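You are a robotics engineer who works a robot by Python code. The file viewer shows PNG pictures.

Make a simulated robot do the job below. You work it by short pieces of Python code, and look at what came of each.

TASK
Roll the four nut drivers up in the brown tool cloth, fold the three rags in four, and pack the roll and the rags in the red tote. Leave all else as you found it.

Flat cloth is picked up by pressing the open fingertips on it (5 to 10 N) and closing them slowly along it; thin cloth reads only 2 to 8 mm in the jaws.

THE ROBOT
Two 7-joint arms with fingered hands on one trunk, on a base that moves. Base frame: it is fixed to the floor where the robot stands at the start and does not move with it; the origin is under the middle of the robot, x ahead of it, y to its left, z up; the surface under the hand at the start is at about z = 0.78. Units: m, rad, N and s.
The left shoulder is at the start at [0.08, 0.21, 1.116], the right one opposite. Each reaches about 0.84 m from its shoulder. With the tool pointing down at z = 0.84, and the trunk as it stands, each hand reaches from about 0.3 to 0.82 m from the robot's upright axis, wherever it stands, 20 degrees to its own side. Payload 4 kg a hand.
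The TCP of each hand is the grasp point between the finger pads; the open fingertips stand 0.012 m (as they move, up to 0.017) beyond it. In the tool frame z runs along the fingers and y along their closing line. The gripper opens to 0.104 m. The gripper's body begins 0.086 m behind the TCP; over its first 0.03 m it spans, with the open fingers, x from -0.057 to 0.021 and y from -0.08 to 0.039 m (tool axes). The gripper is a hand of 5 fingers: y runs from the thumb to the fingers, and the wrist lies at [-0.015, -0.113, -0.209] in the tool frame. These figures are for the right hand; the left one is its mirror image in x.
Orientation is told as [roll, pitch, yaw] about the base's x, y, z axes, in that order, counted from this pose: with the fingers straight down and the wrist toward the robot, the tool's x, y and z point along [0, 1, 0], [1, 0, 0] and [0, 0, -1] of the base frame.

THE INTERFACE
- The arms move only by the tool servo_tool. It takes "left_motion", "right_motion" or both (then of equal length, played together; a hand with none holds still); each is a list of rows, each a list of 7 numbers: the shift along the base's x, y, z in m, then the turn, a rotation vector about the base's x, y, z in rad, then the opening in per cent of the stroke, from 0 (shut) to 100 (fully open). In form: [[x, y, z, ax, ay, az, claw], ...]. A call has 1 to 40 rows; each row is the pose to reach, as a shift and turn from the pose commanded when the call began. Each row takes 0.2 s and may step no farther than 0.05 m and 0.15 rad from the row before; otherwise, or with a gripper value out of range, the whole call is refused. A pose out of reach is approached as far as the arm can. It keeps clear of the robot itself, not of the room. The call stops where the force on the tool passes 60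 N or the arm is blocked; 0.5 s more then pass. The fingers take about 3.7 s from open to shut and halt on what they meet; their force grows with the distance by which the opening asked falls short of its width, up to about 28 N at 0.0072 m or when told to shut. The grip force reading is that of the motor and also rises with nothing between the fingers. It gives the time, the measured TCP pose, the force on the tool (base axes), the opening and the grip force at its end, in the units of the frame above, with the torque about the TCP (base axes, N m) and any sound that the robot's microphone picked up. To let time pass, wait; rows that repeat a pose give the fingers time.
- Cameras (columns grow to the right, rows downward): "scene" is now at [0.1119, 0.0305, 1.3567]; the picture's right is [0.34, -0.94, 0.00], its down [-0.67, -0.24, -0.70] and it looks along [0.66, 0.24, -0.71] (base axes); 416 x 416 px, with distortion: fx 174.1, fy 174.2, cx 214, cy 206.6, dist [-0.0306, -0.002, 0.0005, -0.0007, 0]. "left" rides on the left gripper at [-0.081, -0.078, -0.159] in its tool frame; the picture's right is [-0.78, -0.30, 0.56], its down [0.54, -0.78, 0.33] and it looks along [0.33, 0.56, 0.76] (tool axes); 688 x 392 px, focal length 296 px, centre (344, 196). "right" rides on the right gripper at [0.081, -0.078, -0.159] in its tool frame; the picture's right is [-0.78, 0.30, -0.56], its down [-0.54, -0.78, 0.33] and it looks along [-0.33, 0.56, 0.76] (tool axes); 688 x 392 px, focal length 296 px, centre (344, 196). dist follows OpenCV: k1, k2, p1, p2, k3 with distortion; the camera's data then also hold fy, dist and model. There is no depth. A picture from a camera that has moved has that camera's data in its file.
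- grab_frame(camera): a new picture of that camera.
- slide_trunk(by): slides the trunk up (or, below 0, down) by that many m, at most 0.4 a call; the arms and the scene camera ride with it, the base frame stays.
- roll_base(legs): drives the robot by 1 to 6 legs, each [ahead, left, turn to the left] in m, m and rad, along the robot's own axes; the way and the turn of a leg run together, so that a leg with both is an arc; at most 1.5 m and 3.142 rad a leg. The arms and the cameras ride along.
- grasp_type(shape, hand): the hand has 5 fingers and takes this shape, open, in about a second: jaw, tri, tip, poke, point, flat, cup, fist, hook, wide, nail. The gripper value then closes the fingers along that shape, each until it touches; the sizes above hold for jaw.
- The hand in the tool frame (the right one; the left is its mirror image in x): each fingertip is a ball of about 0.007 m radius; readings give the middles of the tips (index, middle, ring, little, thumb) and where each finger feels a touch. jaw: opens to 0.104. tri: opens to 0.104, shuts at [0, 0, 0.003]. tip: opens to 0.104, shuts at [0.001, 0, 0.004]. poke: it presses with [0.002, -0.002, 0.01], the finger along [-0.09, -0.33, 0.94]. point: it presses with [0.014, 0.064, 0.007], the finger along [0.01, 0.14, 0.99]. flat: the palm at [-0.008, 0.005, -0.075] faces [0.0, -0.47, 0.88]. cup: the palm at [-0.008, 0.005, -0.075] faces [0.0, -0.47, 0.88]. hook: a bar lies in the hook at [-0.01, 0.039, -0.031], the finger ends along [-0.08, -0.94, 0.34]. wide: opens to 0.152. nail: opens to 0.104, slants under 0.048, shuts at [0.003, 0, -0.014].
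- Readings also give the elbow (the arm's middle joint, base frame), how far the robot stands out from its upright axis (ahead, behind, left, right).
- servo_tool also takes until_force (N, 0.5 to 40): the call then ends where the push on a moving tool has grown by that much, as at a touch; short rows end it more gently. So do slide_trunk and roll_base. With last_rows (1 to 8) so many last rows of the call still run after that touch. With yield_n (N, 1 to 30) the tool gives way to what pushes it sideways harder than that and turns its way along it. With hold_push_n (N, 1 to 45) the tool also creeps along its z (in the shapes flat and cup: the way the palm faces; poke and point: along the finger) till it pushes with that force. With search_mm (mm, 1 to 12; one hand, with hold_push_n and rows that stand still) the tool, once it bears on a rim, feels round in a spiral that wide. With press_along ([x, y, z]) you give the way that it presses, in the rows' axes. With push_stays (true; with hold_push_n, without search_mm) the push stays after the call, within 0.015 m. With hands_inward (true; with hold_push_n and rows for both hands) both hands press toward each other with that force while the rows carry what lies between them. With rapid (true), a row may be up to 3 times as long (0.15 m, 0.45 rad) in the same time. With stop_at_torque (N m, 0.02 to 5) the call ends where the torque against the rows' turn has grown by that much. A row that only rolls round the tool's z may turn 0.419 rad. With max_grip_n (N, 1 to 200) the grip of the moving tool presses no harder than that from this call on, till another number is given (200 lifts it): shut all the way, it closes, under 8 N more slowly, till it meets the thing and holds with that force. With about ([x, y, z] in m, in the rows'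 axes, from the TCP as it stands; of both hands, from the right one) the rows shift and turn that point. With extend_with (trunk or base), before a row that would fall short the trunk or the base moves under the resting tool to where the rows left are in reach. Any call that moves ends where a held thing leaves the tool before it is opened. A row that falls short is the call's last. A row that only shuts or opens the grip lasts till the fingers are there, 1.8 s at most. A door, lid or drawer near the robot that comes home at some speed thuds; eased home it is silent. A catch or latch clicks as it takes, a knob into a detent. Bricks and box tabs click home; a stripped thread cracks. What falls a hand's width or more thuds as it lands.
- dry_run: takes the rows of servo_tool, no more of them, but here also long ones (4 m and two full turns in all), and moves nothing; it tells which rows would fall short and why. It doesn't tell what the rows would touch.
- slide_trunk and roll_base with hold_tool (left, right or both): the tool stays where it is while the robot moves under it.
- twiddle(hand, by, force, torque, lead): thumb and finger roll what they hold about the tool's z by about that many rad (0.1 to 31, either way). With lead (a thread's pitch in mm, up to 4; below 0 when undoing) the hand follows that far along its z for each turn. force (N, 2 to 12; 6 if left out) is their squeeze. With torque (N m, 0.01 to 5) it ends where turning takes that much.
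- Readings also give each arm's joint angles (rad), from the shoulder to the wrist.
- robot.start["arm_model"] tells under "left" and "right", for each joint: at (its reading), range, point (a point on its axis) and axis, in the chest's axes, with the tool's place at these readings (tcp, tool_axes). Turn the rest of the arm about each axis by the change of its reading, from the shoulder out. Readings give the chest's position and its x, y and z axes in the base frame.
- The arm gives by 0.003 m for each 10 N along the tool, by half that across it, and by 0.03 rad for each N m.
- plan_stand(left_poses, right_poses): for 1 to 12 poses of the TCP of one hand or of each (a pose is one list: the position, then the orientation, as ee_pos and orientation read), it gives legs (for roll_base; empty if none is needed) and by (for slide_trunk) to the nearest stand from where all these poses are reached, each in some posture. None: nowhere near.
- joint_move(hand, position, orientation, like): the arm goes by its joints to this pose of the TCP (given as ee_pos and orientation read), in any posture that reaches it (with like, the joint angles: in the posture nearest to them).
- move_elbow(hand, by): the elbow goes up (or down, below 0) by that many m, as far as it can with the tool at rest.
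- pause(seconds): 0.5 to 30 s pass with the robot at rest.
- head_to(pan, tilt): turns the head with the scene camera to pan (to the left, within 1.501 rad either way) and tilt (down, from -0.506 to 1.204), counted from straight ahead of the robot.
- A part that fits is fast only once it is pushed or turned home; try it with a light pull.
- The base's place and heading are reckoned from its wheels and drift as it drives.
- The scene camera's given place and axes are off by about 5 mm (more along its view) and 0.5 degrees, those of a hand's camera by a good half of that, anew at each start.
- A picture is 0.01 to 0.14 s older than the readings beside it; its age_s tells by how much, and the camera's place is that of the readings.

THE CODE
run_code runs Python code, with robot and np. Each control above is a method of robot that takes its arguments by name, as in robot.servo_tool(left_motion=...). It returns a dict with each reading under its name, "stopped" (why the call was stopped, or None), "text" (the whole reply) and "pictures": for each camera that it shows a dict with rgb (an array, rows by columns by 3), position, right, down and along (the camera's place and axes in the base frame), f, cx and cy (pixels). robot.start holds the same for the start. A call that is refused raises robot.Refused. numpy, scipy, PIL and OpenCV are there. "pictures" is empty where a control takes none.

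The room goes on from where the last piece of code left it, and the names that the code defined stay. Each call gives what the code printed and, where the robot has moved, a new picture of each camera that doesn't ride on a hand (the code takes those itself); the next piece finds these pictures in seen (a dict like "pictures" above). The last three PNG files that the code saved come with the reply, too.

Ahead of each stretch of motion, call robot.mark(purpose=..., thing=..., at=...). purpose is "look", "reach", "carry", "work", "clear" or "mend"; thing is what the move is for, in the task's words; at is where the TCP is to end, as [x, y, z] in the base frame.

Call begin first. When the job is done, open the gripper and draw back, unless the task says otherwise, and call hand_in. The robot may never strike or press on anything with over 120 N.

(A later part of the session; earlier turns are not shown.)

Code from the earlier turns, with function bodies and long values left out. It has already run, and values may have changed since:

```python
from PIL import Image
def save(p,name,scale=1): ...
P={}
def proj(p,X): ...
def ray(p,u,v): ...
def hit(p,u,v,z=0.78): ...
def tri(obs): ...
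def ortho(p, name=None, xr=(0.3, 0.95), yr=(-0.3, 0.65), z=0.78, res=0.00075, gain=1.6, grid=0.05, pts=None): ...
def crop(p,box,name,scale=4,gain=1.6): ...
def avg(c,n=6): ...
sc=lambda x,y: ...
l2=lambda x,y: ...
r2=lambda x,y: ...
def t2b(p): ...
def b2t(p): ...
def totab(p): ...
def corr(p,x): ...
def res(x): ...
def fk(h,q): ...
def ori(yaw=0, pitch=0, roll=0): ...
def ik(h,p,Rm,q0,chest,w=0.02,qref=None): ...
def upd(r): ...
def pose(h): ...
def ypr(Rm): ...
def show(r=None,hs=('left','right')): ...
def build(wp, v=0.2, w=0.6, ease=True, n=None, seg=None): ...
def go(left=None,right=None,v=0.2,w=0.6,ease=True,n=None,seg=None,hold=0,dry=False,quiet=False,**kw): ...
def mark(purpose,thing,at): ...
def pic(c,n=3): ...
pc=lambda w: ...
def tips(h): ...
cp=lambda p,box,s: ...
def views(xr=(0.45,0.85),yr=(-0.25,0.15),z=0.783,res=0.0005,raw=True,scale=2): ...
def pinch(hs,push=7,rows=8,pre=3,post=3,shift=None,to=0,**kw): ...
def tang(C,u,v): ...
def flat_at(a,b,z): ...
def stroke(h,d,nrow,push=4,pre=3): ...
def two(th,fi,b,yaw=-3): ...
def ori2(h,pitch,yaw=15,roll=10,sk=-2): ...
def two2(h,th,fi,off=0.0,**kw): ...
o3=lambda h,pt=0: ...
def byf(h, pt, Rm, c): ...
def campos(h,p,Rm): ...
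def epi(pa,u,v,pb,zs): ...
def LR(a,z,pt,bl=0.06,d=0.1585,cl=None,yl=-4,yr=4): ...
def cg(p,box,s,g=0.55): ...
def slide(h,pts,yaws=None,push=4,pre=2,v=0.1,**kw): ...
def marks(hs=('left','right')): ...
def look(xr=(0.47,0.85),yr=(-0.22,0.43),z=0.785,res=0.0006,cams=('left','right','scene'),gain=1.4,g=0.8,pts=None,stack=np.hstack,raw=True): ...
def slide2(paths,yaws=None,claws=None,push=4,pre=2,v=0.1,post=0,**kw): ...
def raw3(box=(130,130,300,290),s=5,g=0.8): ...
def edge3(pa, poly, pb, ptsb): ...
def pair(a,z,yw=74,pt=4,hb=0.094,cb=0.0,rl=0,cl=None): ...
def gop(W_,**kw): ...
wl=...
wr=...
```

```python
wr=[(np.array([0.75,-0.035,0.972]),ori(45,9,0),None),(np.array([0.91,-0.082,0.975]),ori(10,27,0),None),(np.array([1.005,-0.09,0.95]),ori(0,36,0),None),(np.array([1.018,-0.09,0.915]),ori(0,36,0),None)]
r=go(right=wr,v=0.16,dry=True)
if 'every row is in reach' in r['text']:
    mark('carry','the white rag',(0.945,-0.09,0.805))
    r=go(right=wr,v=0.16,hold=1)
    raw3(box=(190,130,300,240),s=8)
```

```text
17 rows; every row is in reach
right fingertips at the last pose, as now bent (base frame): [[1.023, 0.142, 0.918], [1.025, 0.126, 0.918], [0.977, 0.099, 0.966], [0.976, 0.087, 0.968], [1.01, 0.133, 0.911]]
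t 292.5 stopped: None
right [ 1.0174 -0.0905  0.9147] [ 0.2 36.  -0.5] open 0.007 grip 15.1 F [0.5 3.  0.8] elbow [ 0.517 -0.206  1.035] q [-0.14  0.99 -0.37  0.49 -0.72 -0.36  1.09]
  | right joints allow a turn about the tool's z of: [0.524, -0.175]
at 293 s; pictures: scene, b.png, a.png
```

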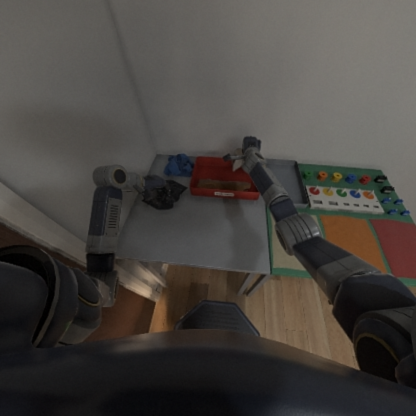

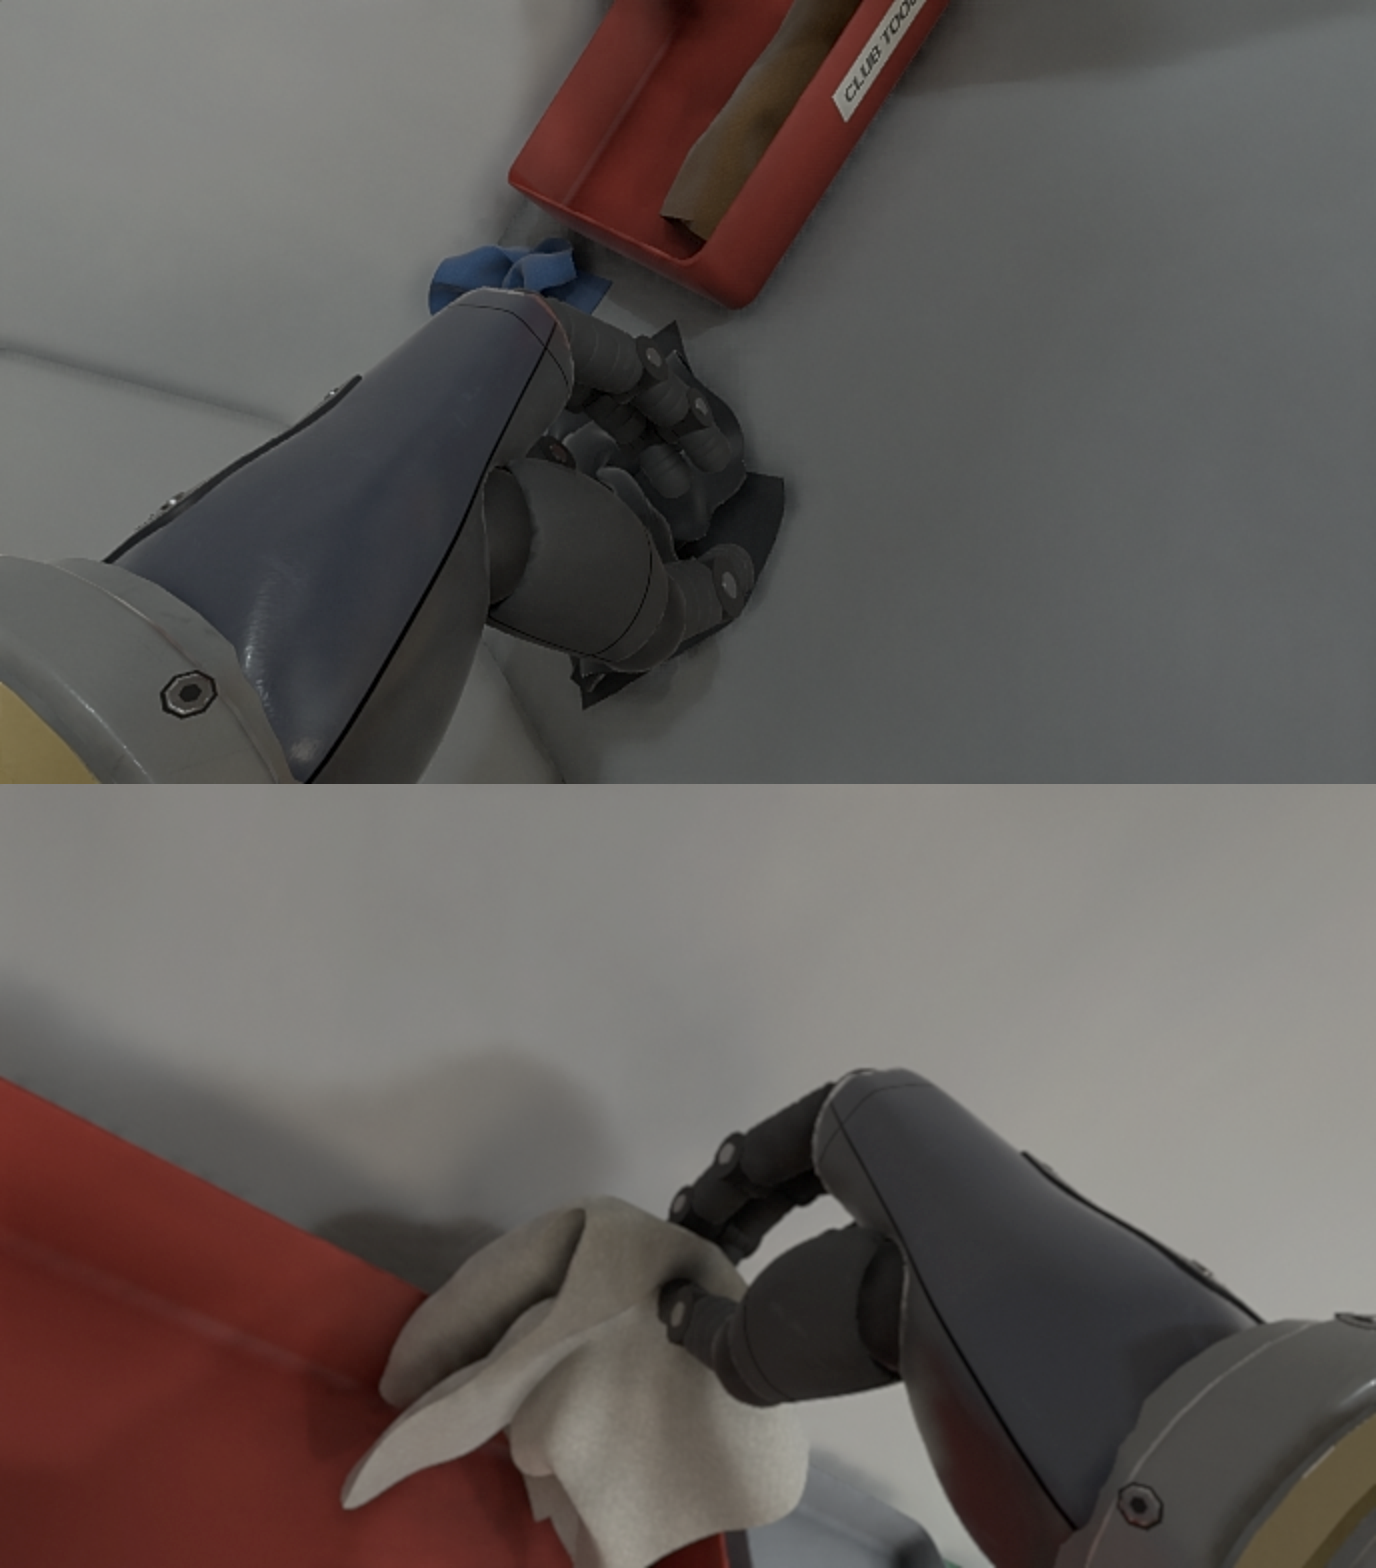

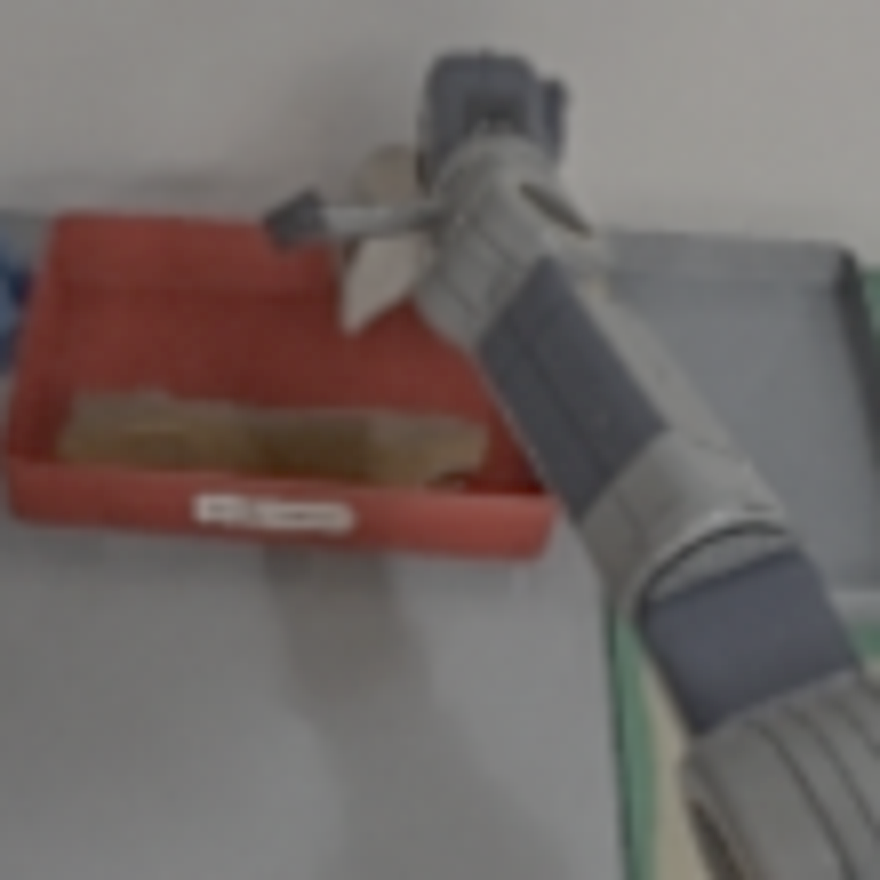

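```python
Rc,Sc=P['right'],P['scene']
print('near-left',tri([(Rc,172.5,361),(Sc,233.5,171.6)]))
print('top-left',tri([(Rc,295,208),(Sc,190+385/8,130+150/8)]))
print('top-right',tri([(Rc,402,335),(Sc,190+605/8,130+245/8)]))
for nm,(u,v) in dict(farleft=(191,305),c1=(268,368),rb=(395,362)).items():
    print(nm,[(z,hit(Rc,u,v,z)[:2].round(3).tolist()) for z in(0.79,0.81,0.83,0.85,0.88)])
Image.fromarray(cg(pic('scene',10),(222,138,278,182),18,0.6)).save('a.png')
```

```text
near-left (array([ 0.9961, -0.0441,  0.7939]), [array([-3. ,  0.5]), array([ 0.3, -0.1])])
top-left (array([ 1.0248, -0.0523,  0.9194]), [array([0.4, 1.6]), array([-0.1, -0.2])])
top-right (array([ 1.0305, -0.2007,  0.8625]), [array([-2.5,  7.9]), array([ 0.1, -1.3])])
farleft [(0.79, [1.045, -0.041]), (0.81, [1.028, -0.038]), (0.83, [1.01, -0.035]), (0.85, [0.992, -0.032]), (0.88, [0.965, -0.027])]
c1 [(0.79, [1.02, -0.117]), (0.81, [1.005, -0.107]), (0.83, [0.989, -0.096]), (0.85, [0.974, -0.086]), (0.88, [0.951, -0.07])]
rb [(0.79, [1.087, -0.283]), (0.81, [1.065, -0.257]), (0.83, [1.043, -0.23]), (0.85, [1.022, -0.204]), (0.88, [0.989, -0.164])]
at 293 s; pictures: a.png
```

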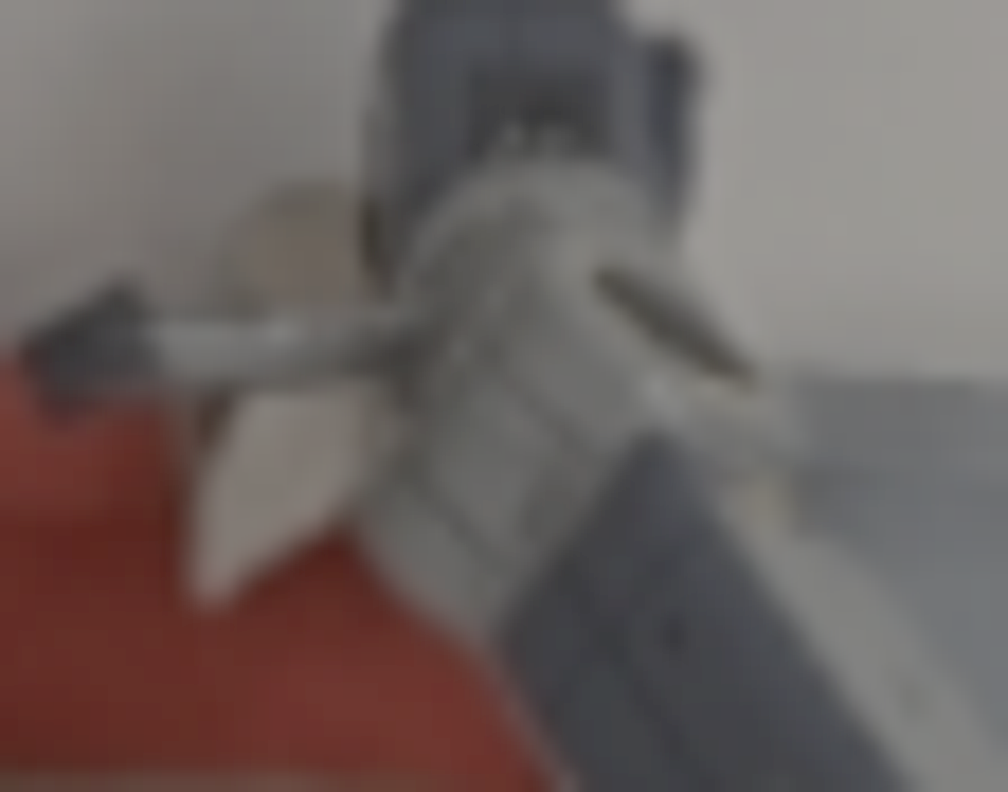

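```python
wr=[(np.array([1.012,-0.076,0.902]),ori(0,36,0),None),(np.array([0.975,-0.068,0.878]),ori(0,33,0),None),(np.array([0.945,-0.068,0.845]),ori(0,24,0),None)]
r=go(right=wr,v=0.07)
raw3(box=(190,130,300,240),s=8)
```

```text
t 295.7 stopped: None
right [ 0.9454 -0.0677  0.845 ] [-0.2 23.9  0.1] open 0.0058 grip 14.8 F [-0.3  2.1  0.2] elbow [ 0.482 -0.211  0.996] q [-0.14  0.81 -0.42  0.72 -0.4  -0.58  0.83]
  | right joints allow a turn about the tool's z of: [0.873, -1.222]
at 296 s; pictures: scene, b.png, a.png
```

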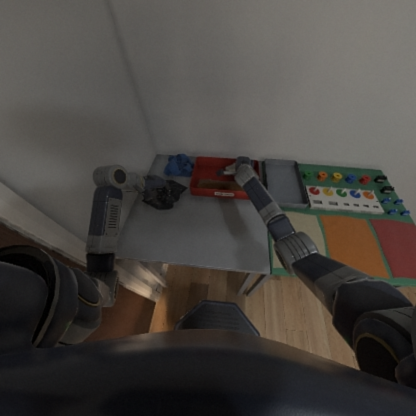

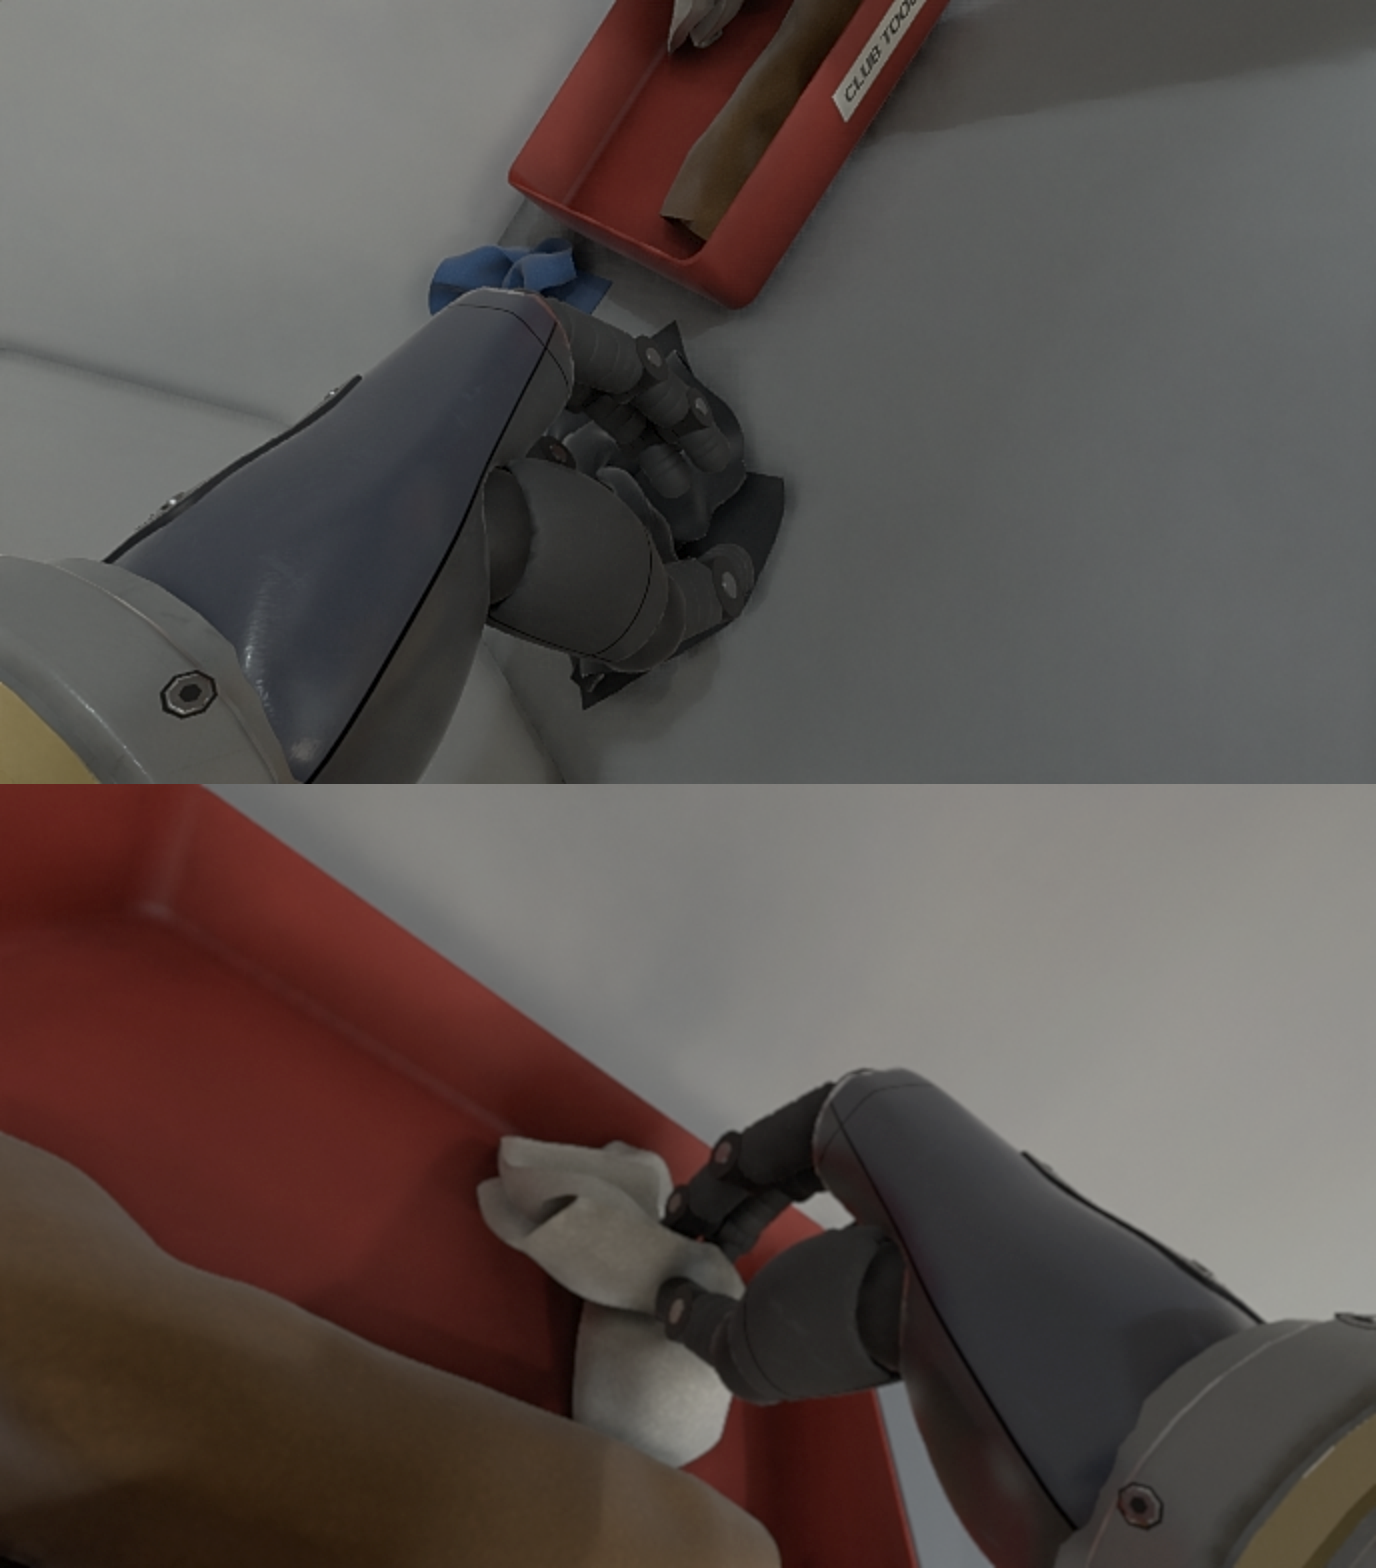

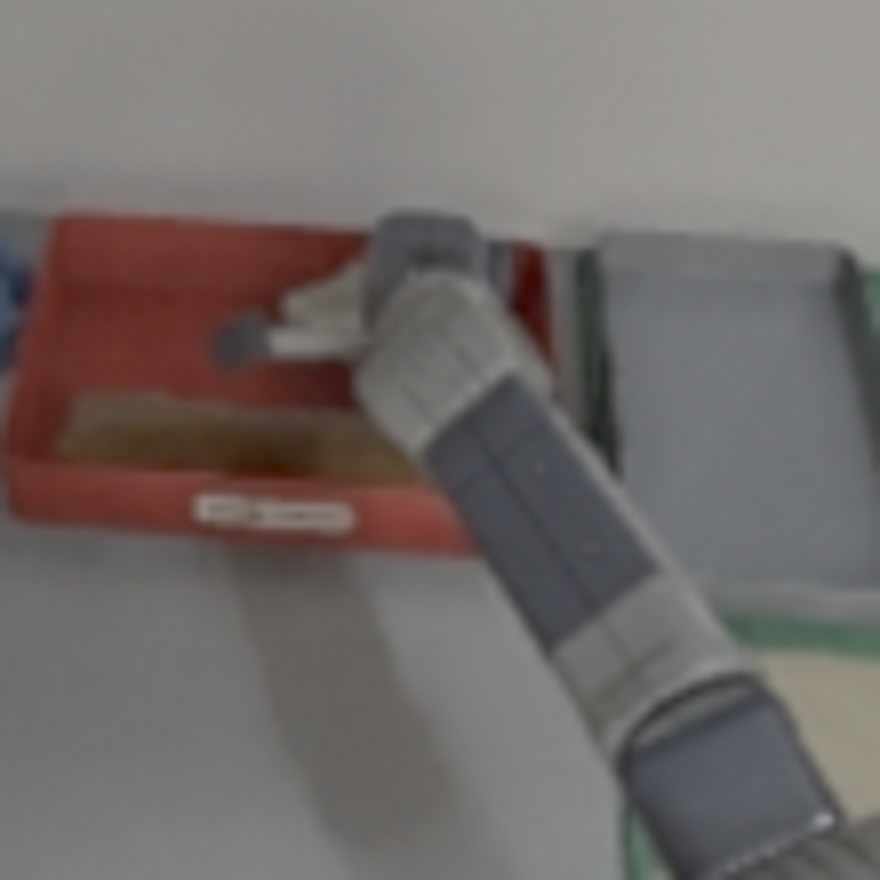

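```python
wr=[(np.array([0.938,-0.068,0.826]),ori(0,15,0),None),(np.array([0.938,-0.068,0.812]),ori(0,8,0),None)]
r=go(right=wr,v=0.05,w=0.4)
mark('clear','the white rag',(0.88,-0.09,0.90))
wr=[(np.array([0.940,-0.068,0.815]),ori(0,8,0),26),(np.array([0.928,-0.068,0.836]),ori(0,8,0),36),(np.array([0.905,-0.075,0.87]),ori(4,10,0),38),(np.array([0.89,-0.09,0.905]),ori(8,12,0),38)]
r=go(right=wr,seg=[1.0,0.5,0.5,0.5])
look(xr=(0.82,1.08),yr=(-0.2,0.1),z=0.79,res=0.0005,cams=('right','scene'),stack=np.hstack)
```

```text
t 297.4 stopped: None
right [ 0.9383 -0.0687  0.8123] [-0.3  8.1 -0.1] open 0.0061 grip 14.7 F [ 0.8  1.9 -0.3] elbow [ 0.514 -0.193  1.036] q [-0.2   0.99 -0.37  0.44 -0.09 -0.69  0.57]
  | right joints allow a turn about the tool's z of: [0.349, -0.698]
t 301.0 stopped: None
right [ 0.8897 -0.0899  0.9048] [ 8.1 11.9 -0. ] open 0.0383 grip 0.0 F [ 1.4  2.3 -0.9] elbow [ 0.474 -0.234  0.988] q [-0.03  0.77 -0.36  1.12  0.06 -1.01  0.26]
  | right joints allow a turn about the tool's z of: [1.571, -1.396]
at 301 s; pictures: scene, a.png, b.png
```

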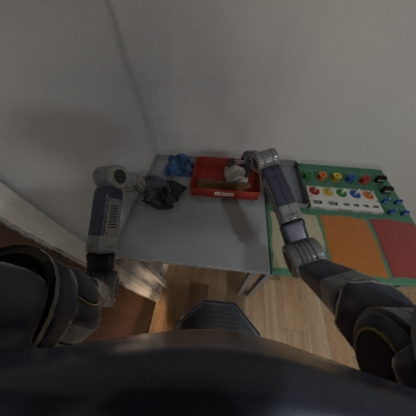

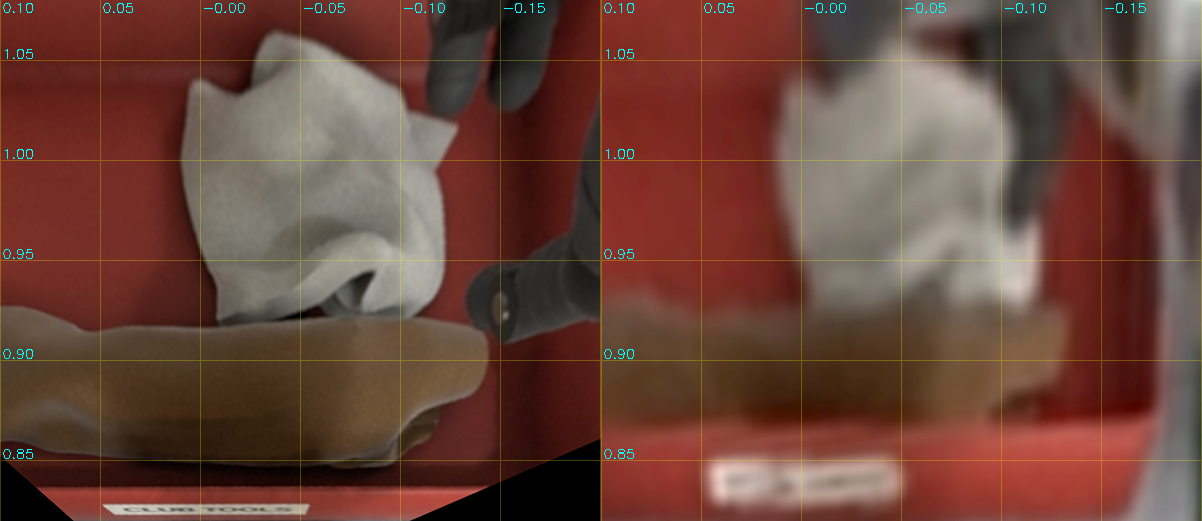

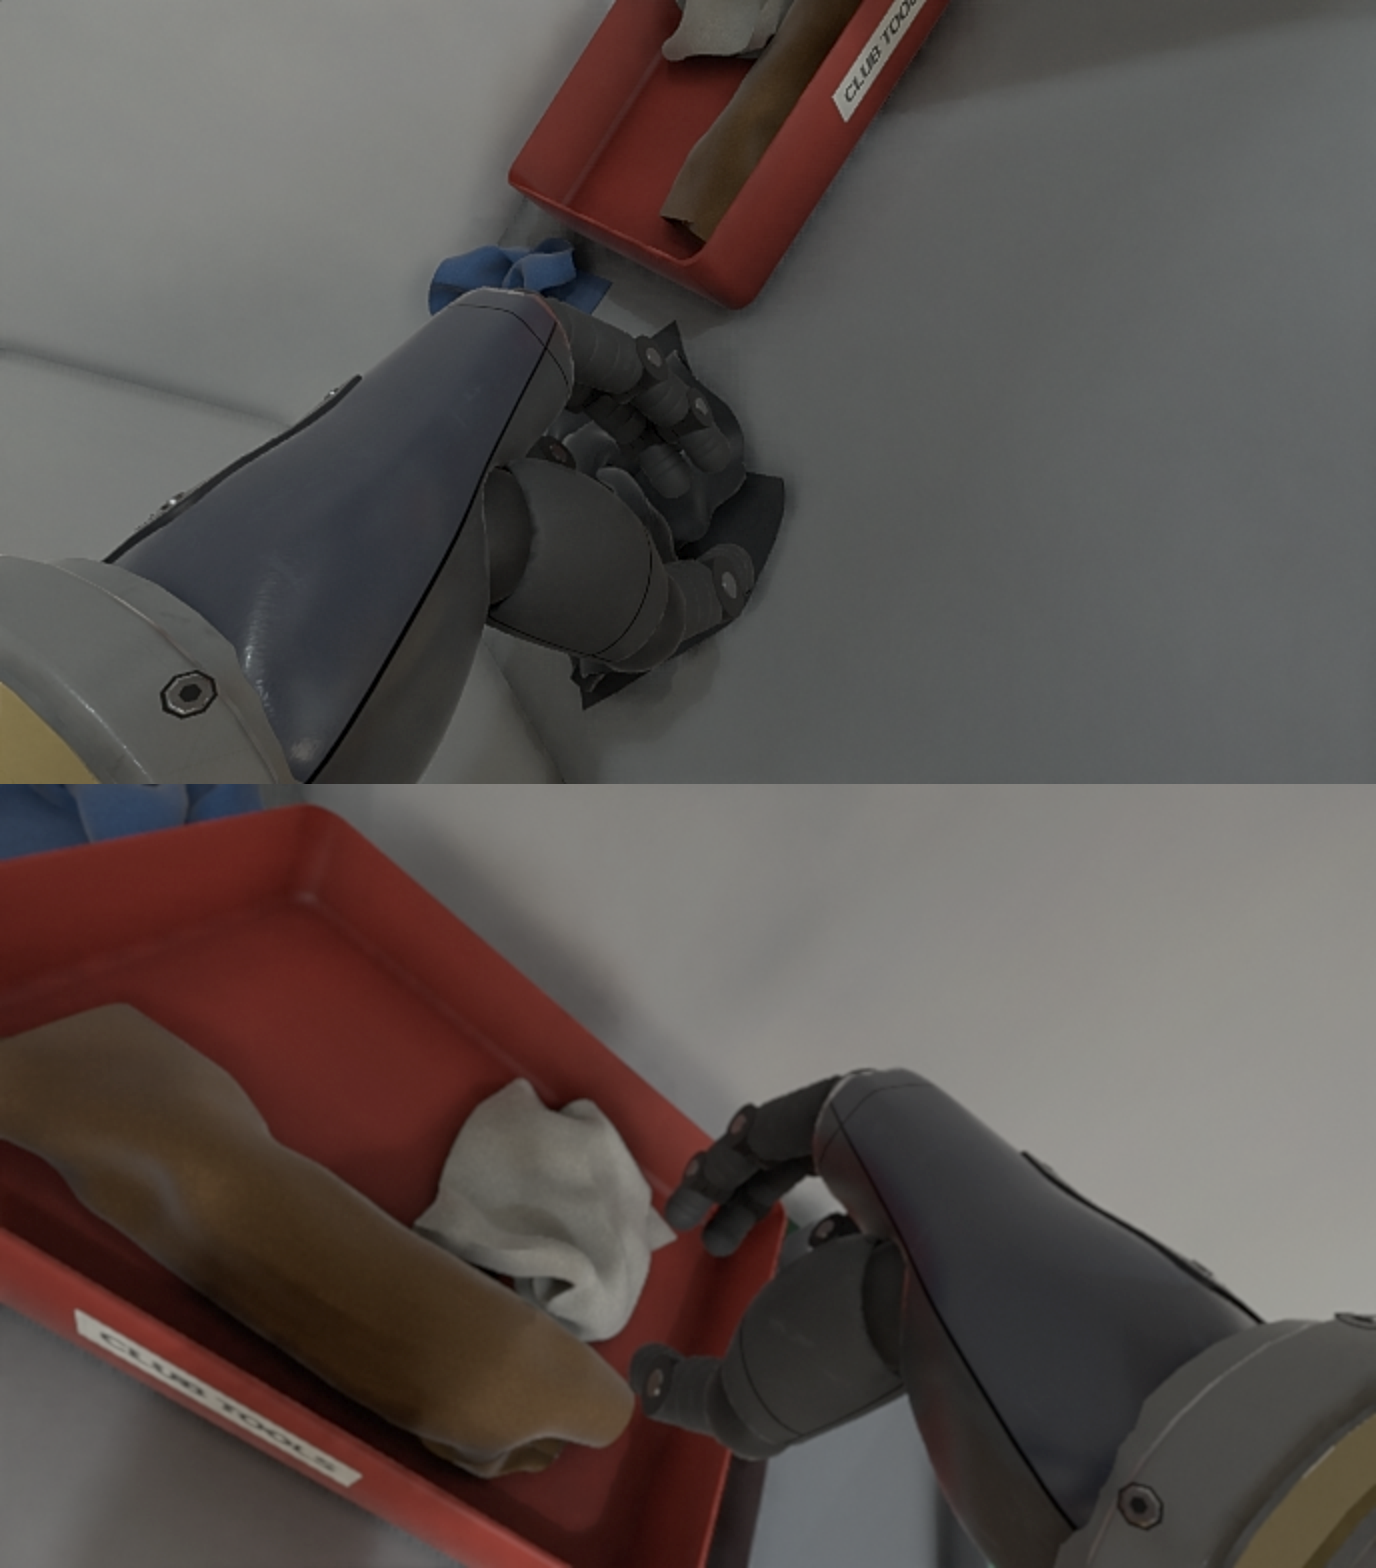

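```python
mark('mend','the white rag',(0.942,-0.074,0.806))
wr=[(np.array([0.935,-0.076,0.86]),ori(0,9,0),34),(np.array([0.942,-0.074,0.83]),ori(0,6,0),34),(np.array([0.942,-0.074,0.805]),ori(0,5,0),34)]
r=go(right=wr,v=0.1)
r=go(right=[(np.array([0.942,-0.074,0.805]),None,0)],n=6,hold=4,max_grip_n=15)
Image.fromarray(cg(pic('right'),(0,0,688,392),2,0.7)).save('b.png')
```

```text
t 303.0 stopped: None
right [ 0.943  -0.074   0.8057] [-0.   5.3  0.2] open 0.036 grip 0.2 F [0.2 0.7 1.2] elbow [ 0.527 -0.186  1.055] q [-0.21  1.07 -0.32  0.28 -0.05 -0.65  0.5 ]
  | right joints allow a turn about the tool's z of: [0.175, -0.349]
t 306.1 stopped: None
right [ 0.9416 -0.0736  0.8044] [-0.   5.3  0.2] open 0.0087 grip 15.4 F [ 1.9 -0.2  2.1] elbow [ 0.525 -0.186  1.053] q [-0.21  1.06 -0.32  0.3  -0.05 -0.66  0.51]
  | left_mean force: [-0.69, -0.75, -0.62]
  | right_mean force: [1.97, 0.21, 2.11]
  | right joints allow a turn about the tool's z of: [0.349, -0.349]
at 306 s; pictures: scene, b.png
```

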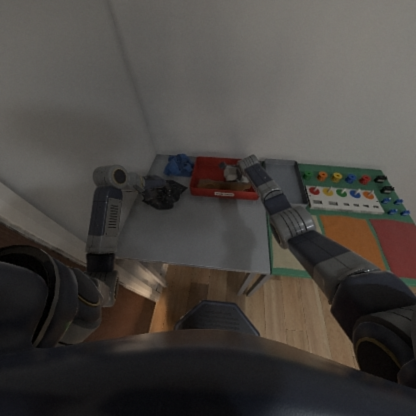

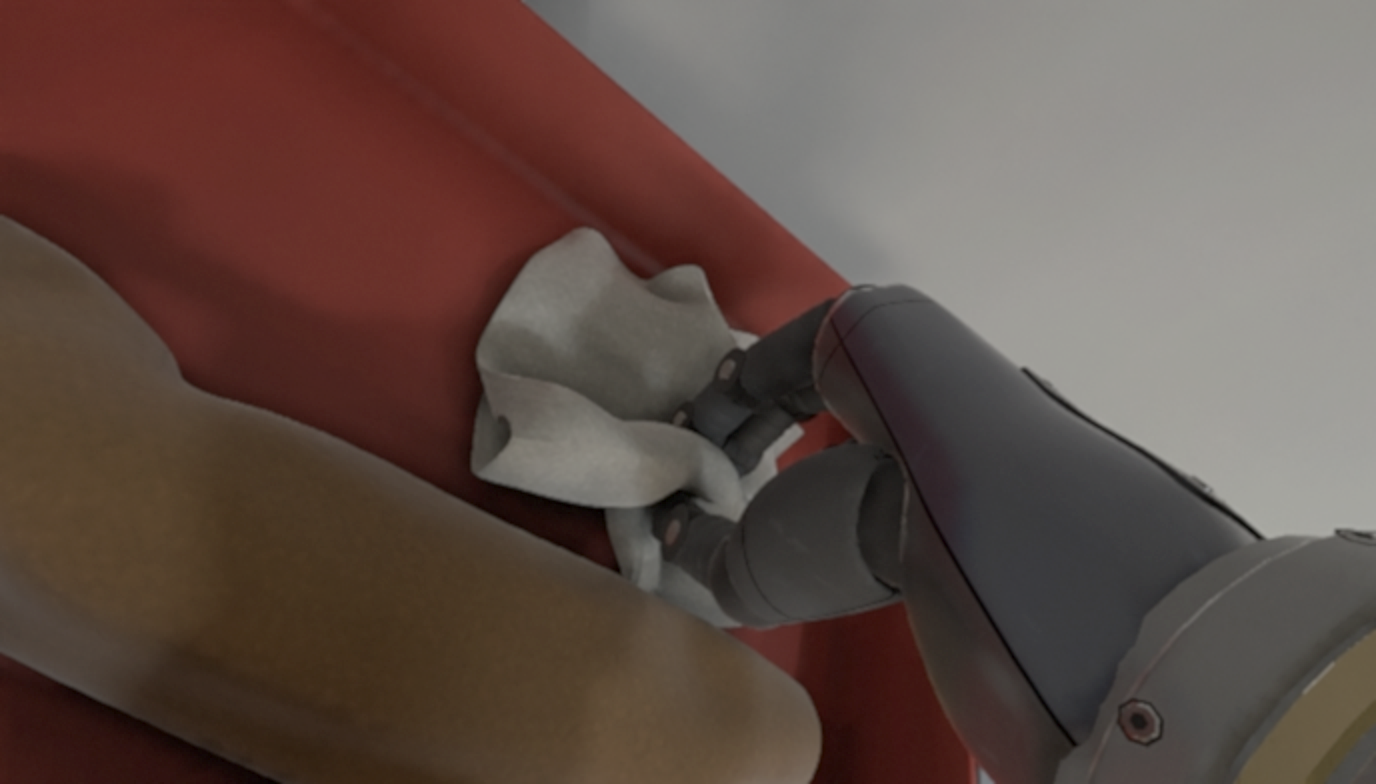

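```python
mark('mend','the white rag',(0.66,-0.03,0.94))
wr=[(np.array([0.945,-0.074,0.87]),ori(0,12,0),None),(np.array([0.925,-0.07,0.965]),ori(3,14,0),None),(np.array([0.78,-0.045,0.975]),ori(10,5,0),None),(np.array([0.67,-0.03,0.94]),ori(14,0,0),None)]
wl=[(np.array([0.70,0.24,0.895]),ori(-28,0,0),22),(np.array([0.695,0.225,0.895]),ori(-35,0,0),24),(np.array([0.685,0.19,0.89]),ori(-52,0,0),28),(np.array([0.675,0.16,0.88]),ori(-65,0,0),30)]
r=go(left=wl,right=wr,v=0.15,hold=2)
raw3(box=(170,160,280,270),s=8)
```

```text
t 310.5 stopped: None
left [0.6752 0.1595 0.8801] [-64.9   0.1  -0.2] open 0.0302 grip 0.0 F [-0.6 -0.1  0.4] elbow [0.371 0.311 0.959] q [ 0.82  0.59 -0.85  1.59  1.   -1.58 -0.9 ]
right [ 0.6698 -0.0304  0.9399] [14.  -0.4  0. ] open 0.0084 grip 14.7 F [ 0.5  0.4 -0.2] elbow [ 0.404 -0.224  0.944] q [-0.14  0.5  -0.46  1.84 -0.01 -1.68  0.38]
  | left_mean force: [-0.52, -0.02, 0.38]
  | right_mean force: [0.7, 0.51, 0.04]
  | left joints allow a turn about the tool's z of: [2.443, -2.269]
  | right joints allow a turn about the tool's z of: [2.967, -3.665]
at 311 s; pictures: scene, b.png, a.png
```

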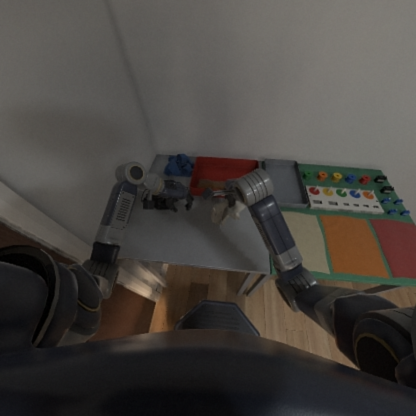

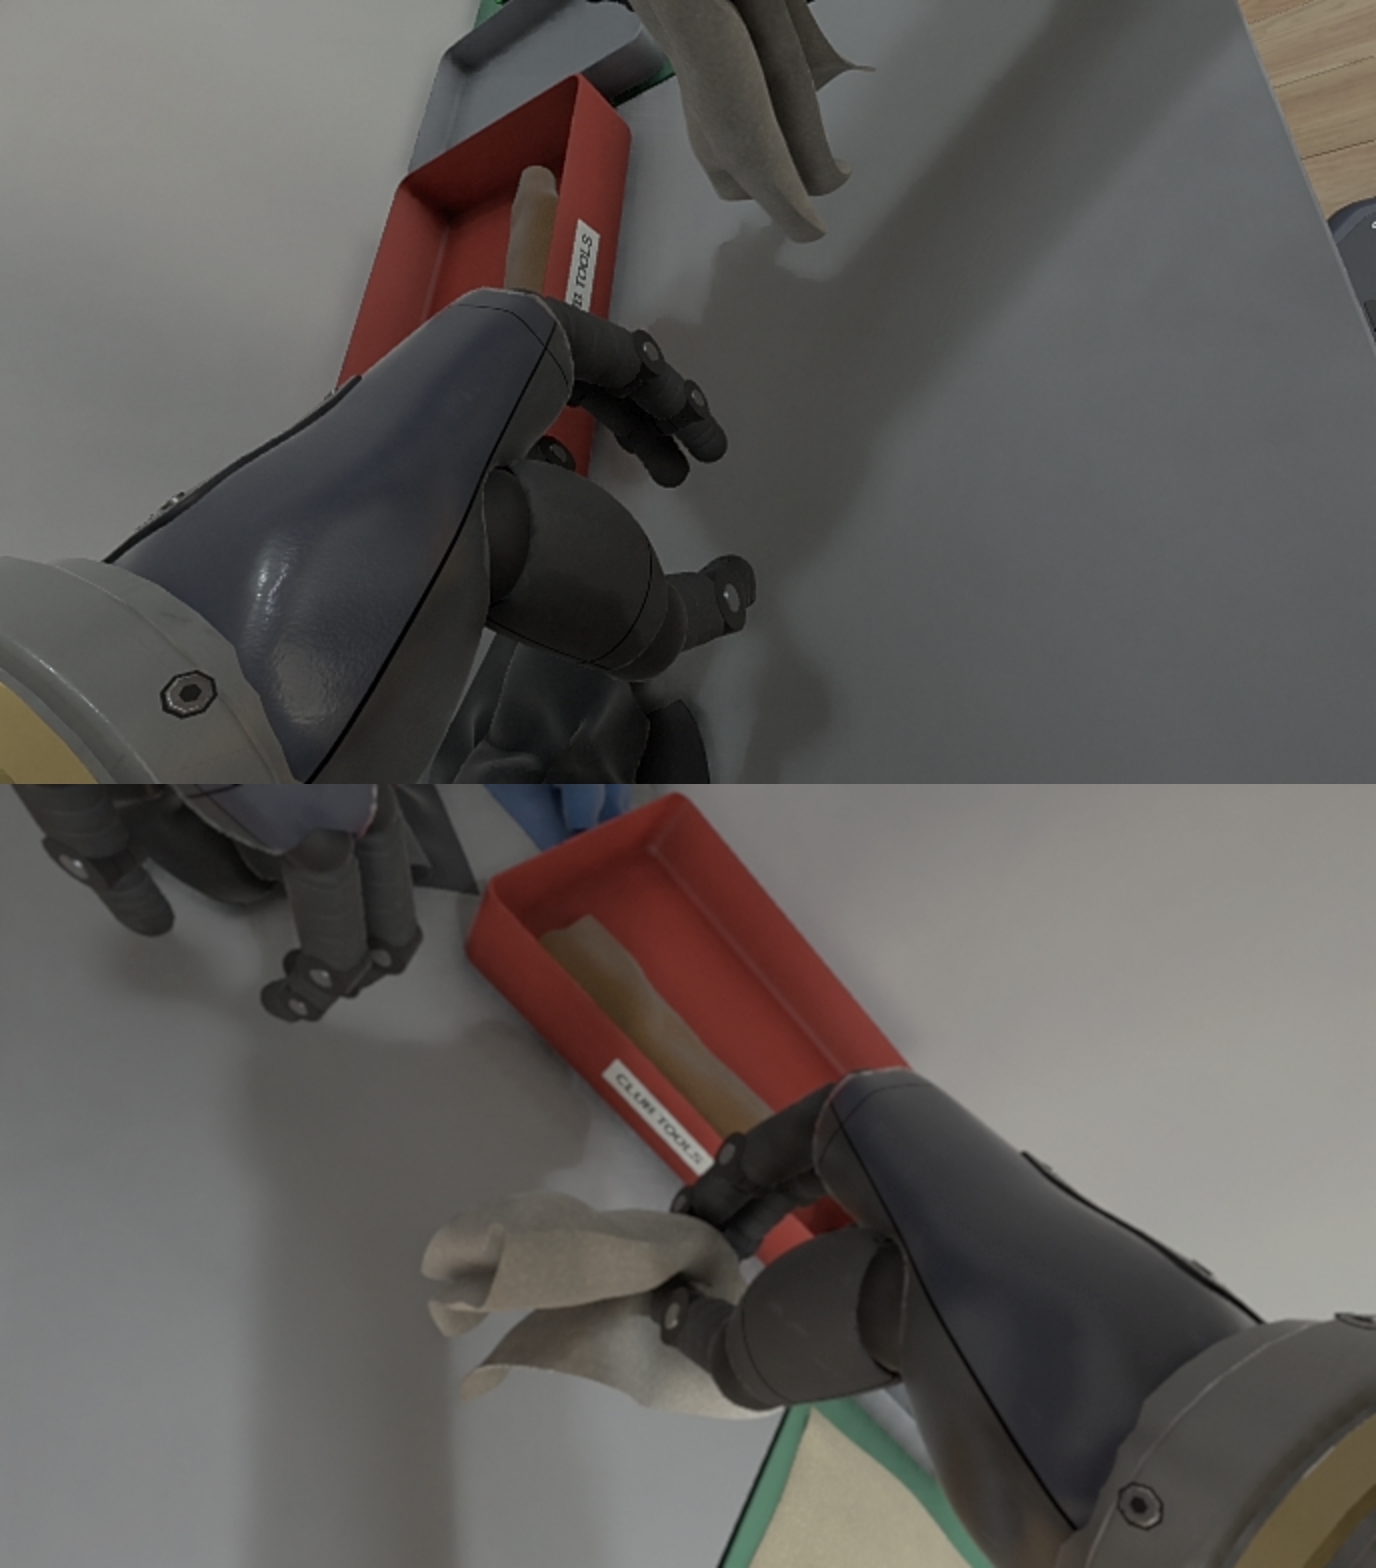

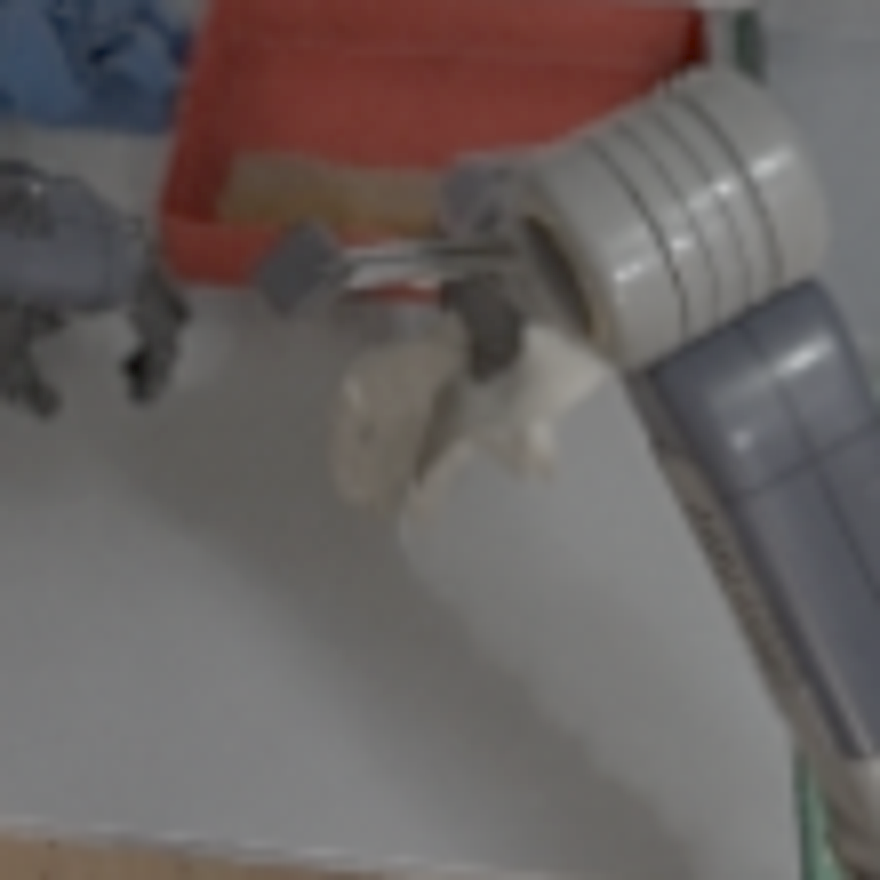

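```python
Lc,Rc,Sc=pic('left',5),pic('right',5),pic('scene',8)
print('true corner',tri([(Lc,437,34),(Rc,232,308)]))
print('far fold end',tri([(Lc,408,119),(Rc,211,243)]))
print('near fold end',tri([(Lc,422,91),(Rc,220,274)]))
Image.fromarray(np.hstack([cg(Lc,(300,0,460,140),5,0.6),cg(Rc,(195,185,355,325),5,0.6)])).save('b.png')
Image.fromarray(cg(Sc,(200,192,255,237),16,0.6)).save('a.png')
```

```text
true corner (array([ 0.616 , -0.0144,  0.8612]), [array([-2.3,  0.8]), array([-1.7,  2.2])])
far fold end (array([0.6535, 0.0302, 0.8251]), [array([ 1. , -0.2]), array([ 0.7, -0.9])])
near fold end (array([0.6388, 0.0062, 0.8272]), [array([ 1. , -0.3]), array([ 0.7, -0.9])])
at 311 s; pictures: b.png, a.png
```

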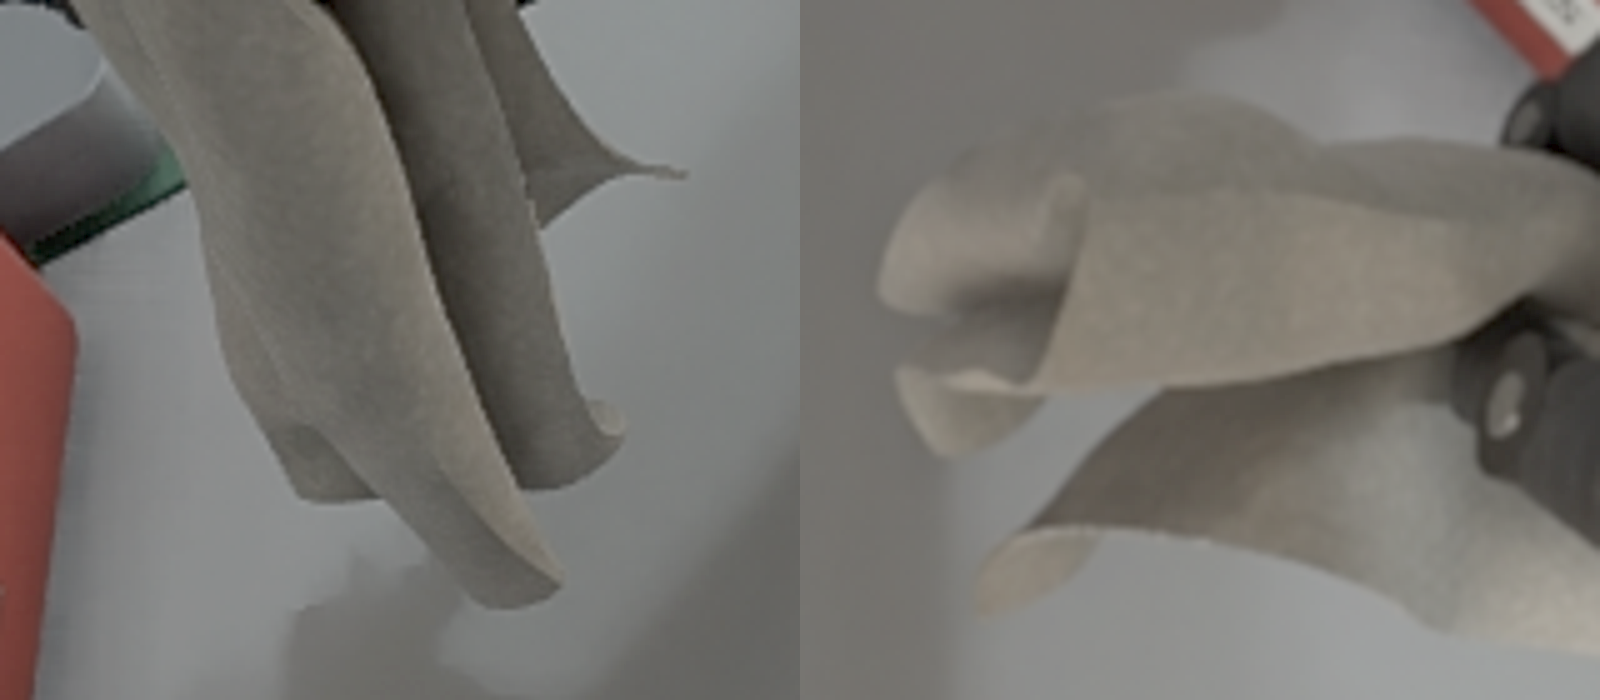

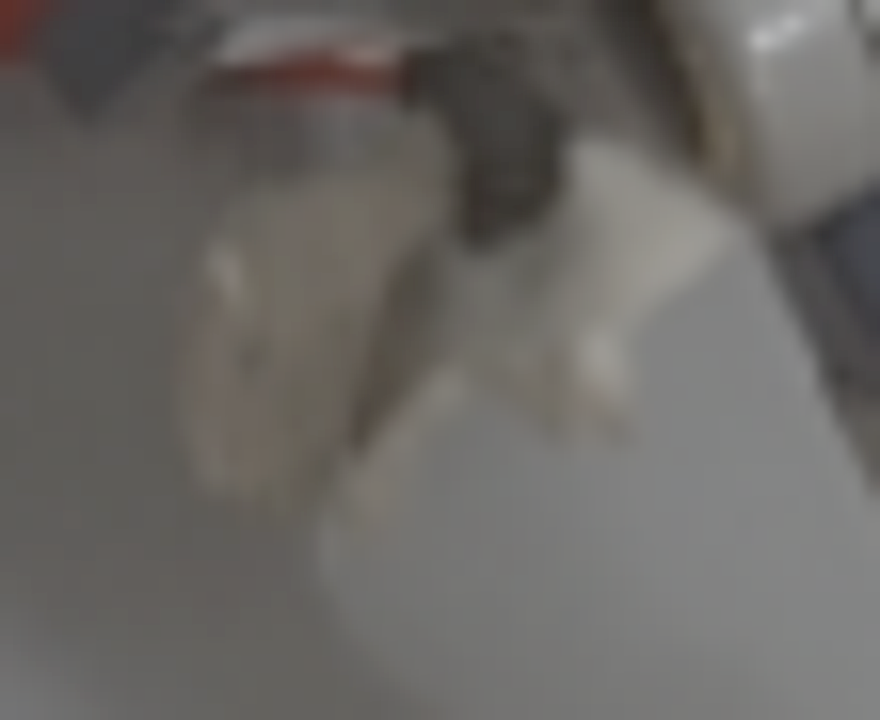

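```python
mark('mend','the white rag',(0.662,0.02,0.842))
wl=[(np.array([0.668,0.115,0.868]),ori(-30,0,-25),33),(np.array([0.662,0.065,0.858]),ori(0,0,-50),34),(np.array([0.662,0.034,0.846]),ori(2,0,-52),34)]
r=go(left=wl,v=0.12,dry=True)
r=go(left=wl,v=0.12)
print(tips('left'))
raw3(box=(170,160,280,270),s=8)
```

```text
15 rows; every row is in reach
left fingertips at the last pose, as now bent (base frame): [[0.663, 0.174, 0.851], [0.661, 0.184, 0.837], [0.617, 0.232, 0.861], [0.613, 0.244, 0.855], [0.617, 0.168, 0.844]]
t 314.6 stopped: None
left [0.6619 0.0335 0.8454] [  2.2   0.2 -51.5] open 0.0345 grip 0.0 F [-0.6 -0.5  0.5] elbow [0.244 0.172 0.918] q [ 0.8  -0.06 -0.71  1.7   0.84 -1.02  0.03]
  | left joints allow a turn about the tool's z of: [2.967, -2.793]
[[0.6865 0.0262 0.8501]
 [0.6855 0.0365 0.8363]
 [0.6526 0.0922 0.8606]
 [0.6513 0.1046 0.8552]
 [0.6373 0.0306 0.8431]]
at 315 s; pictures: scene, b.png, a.png
```

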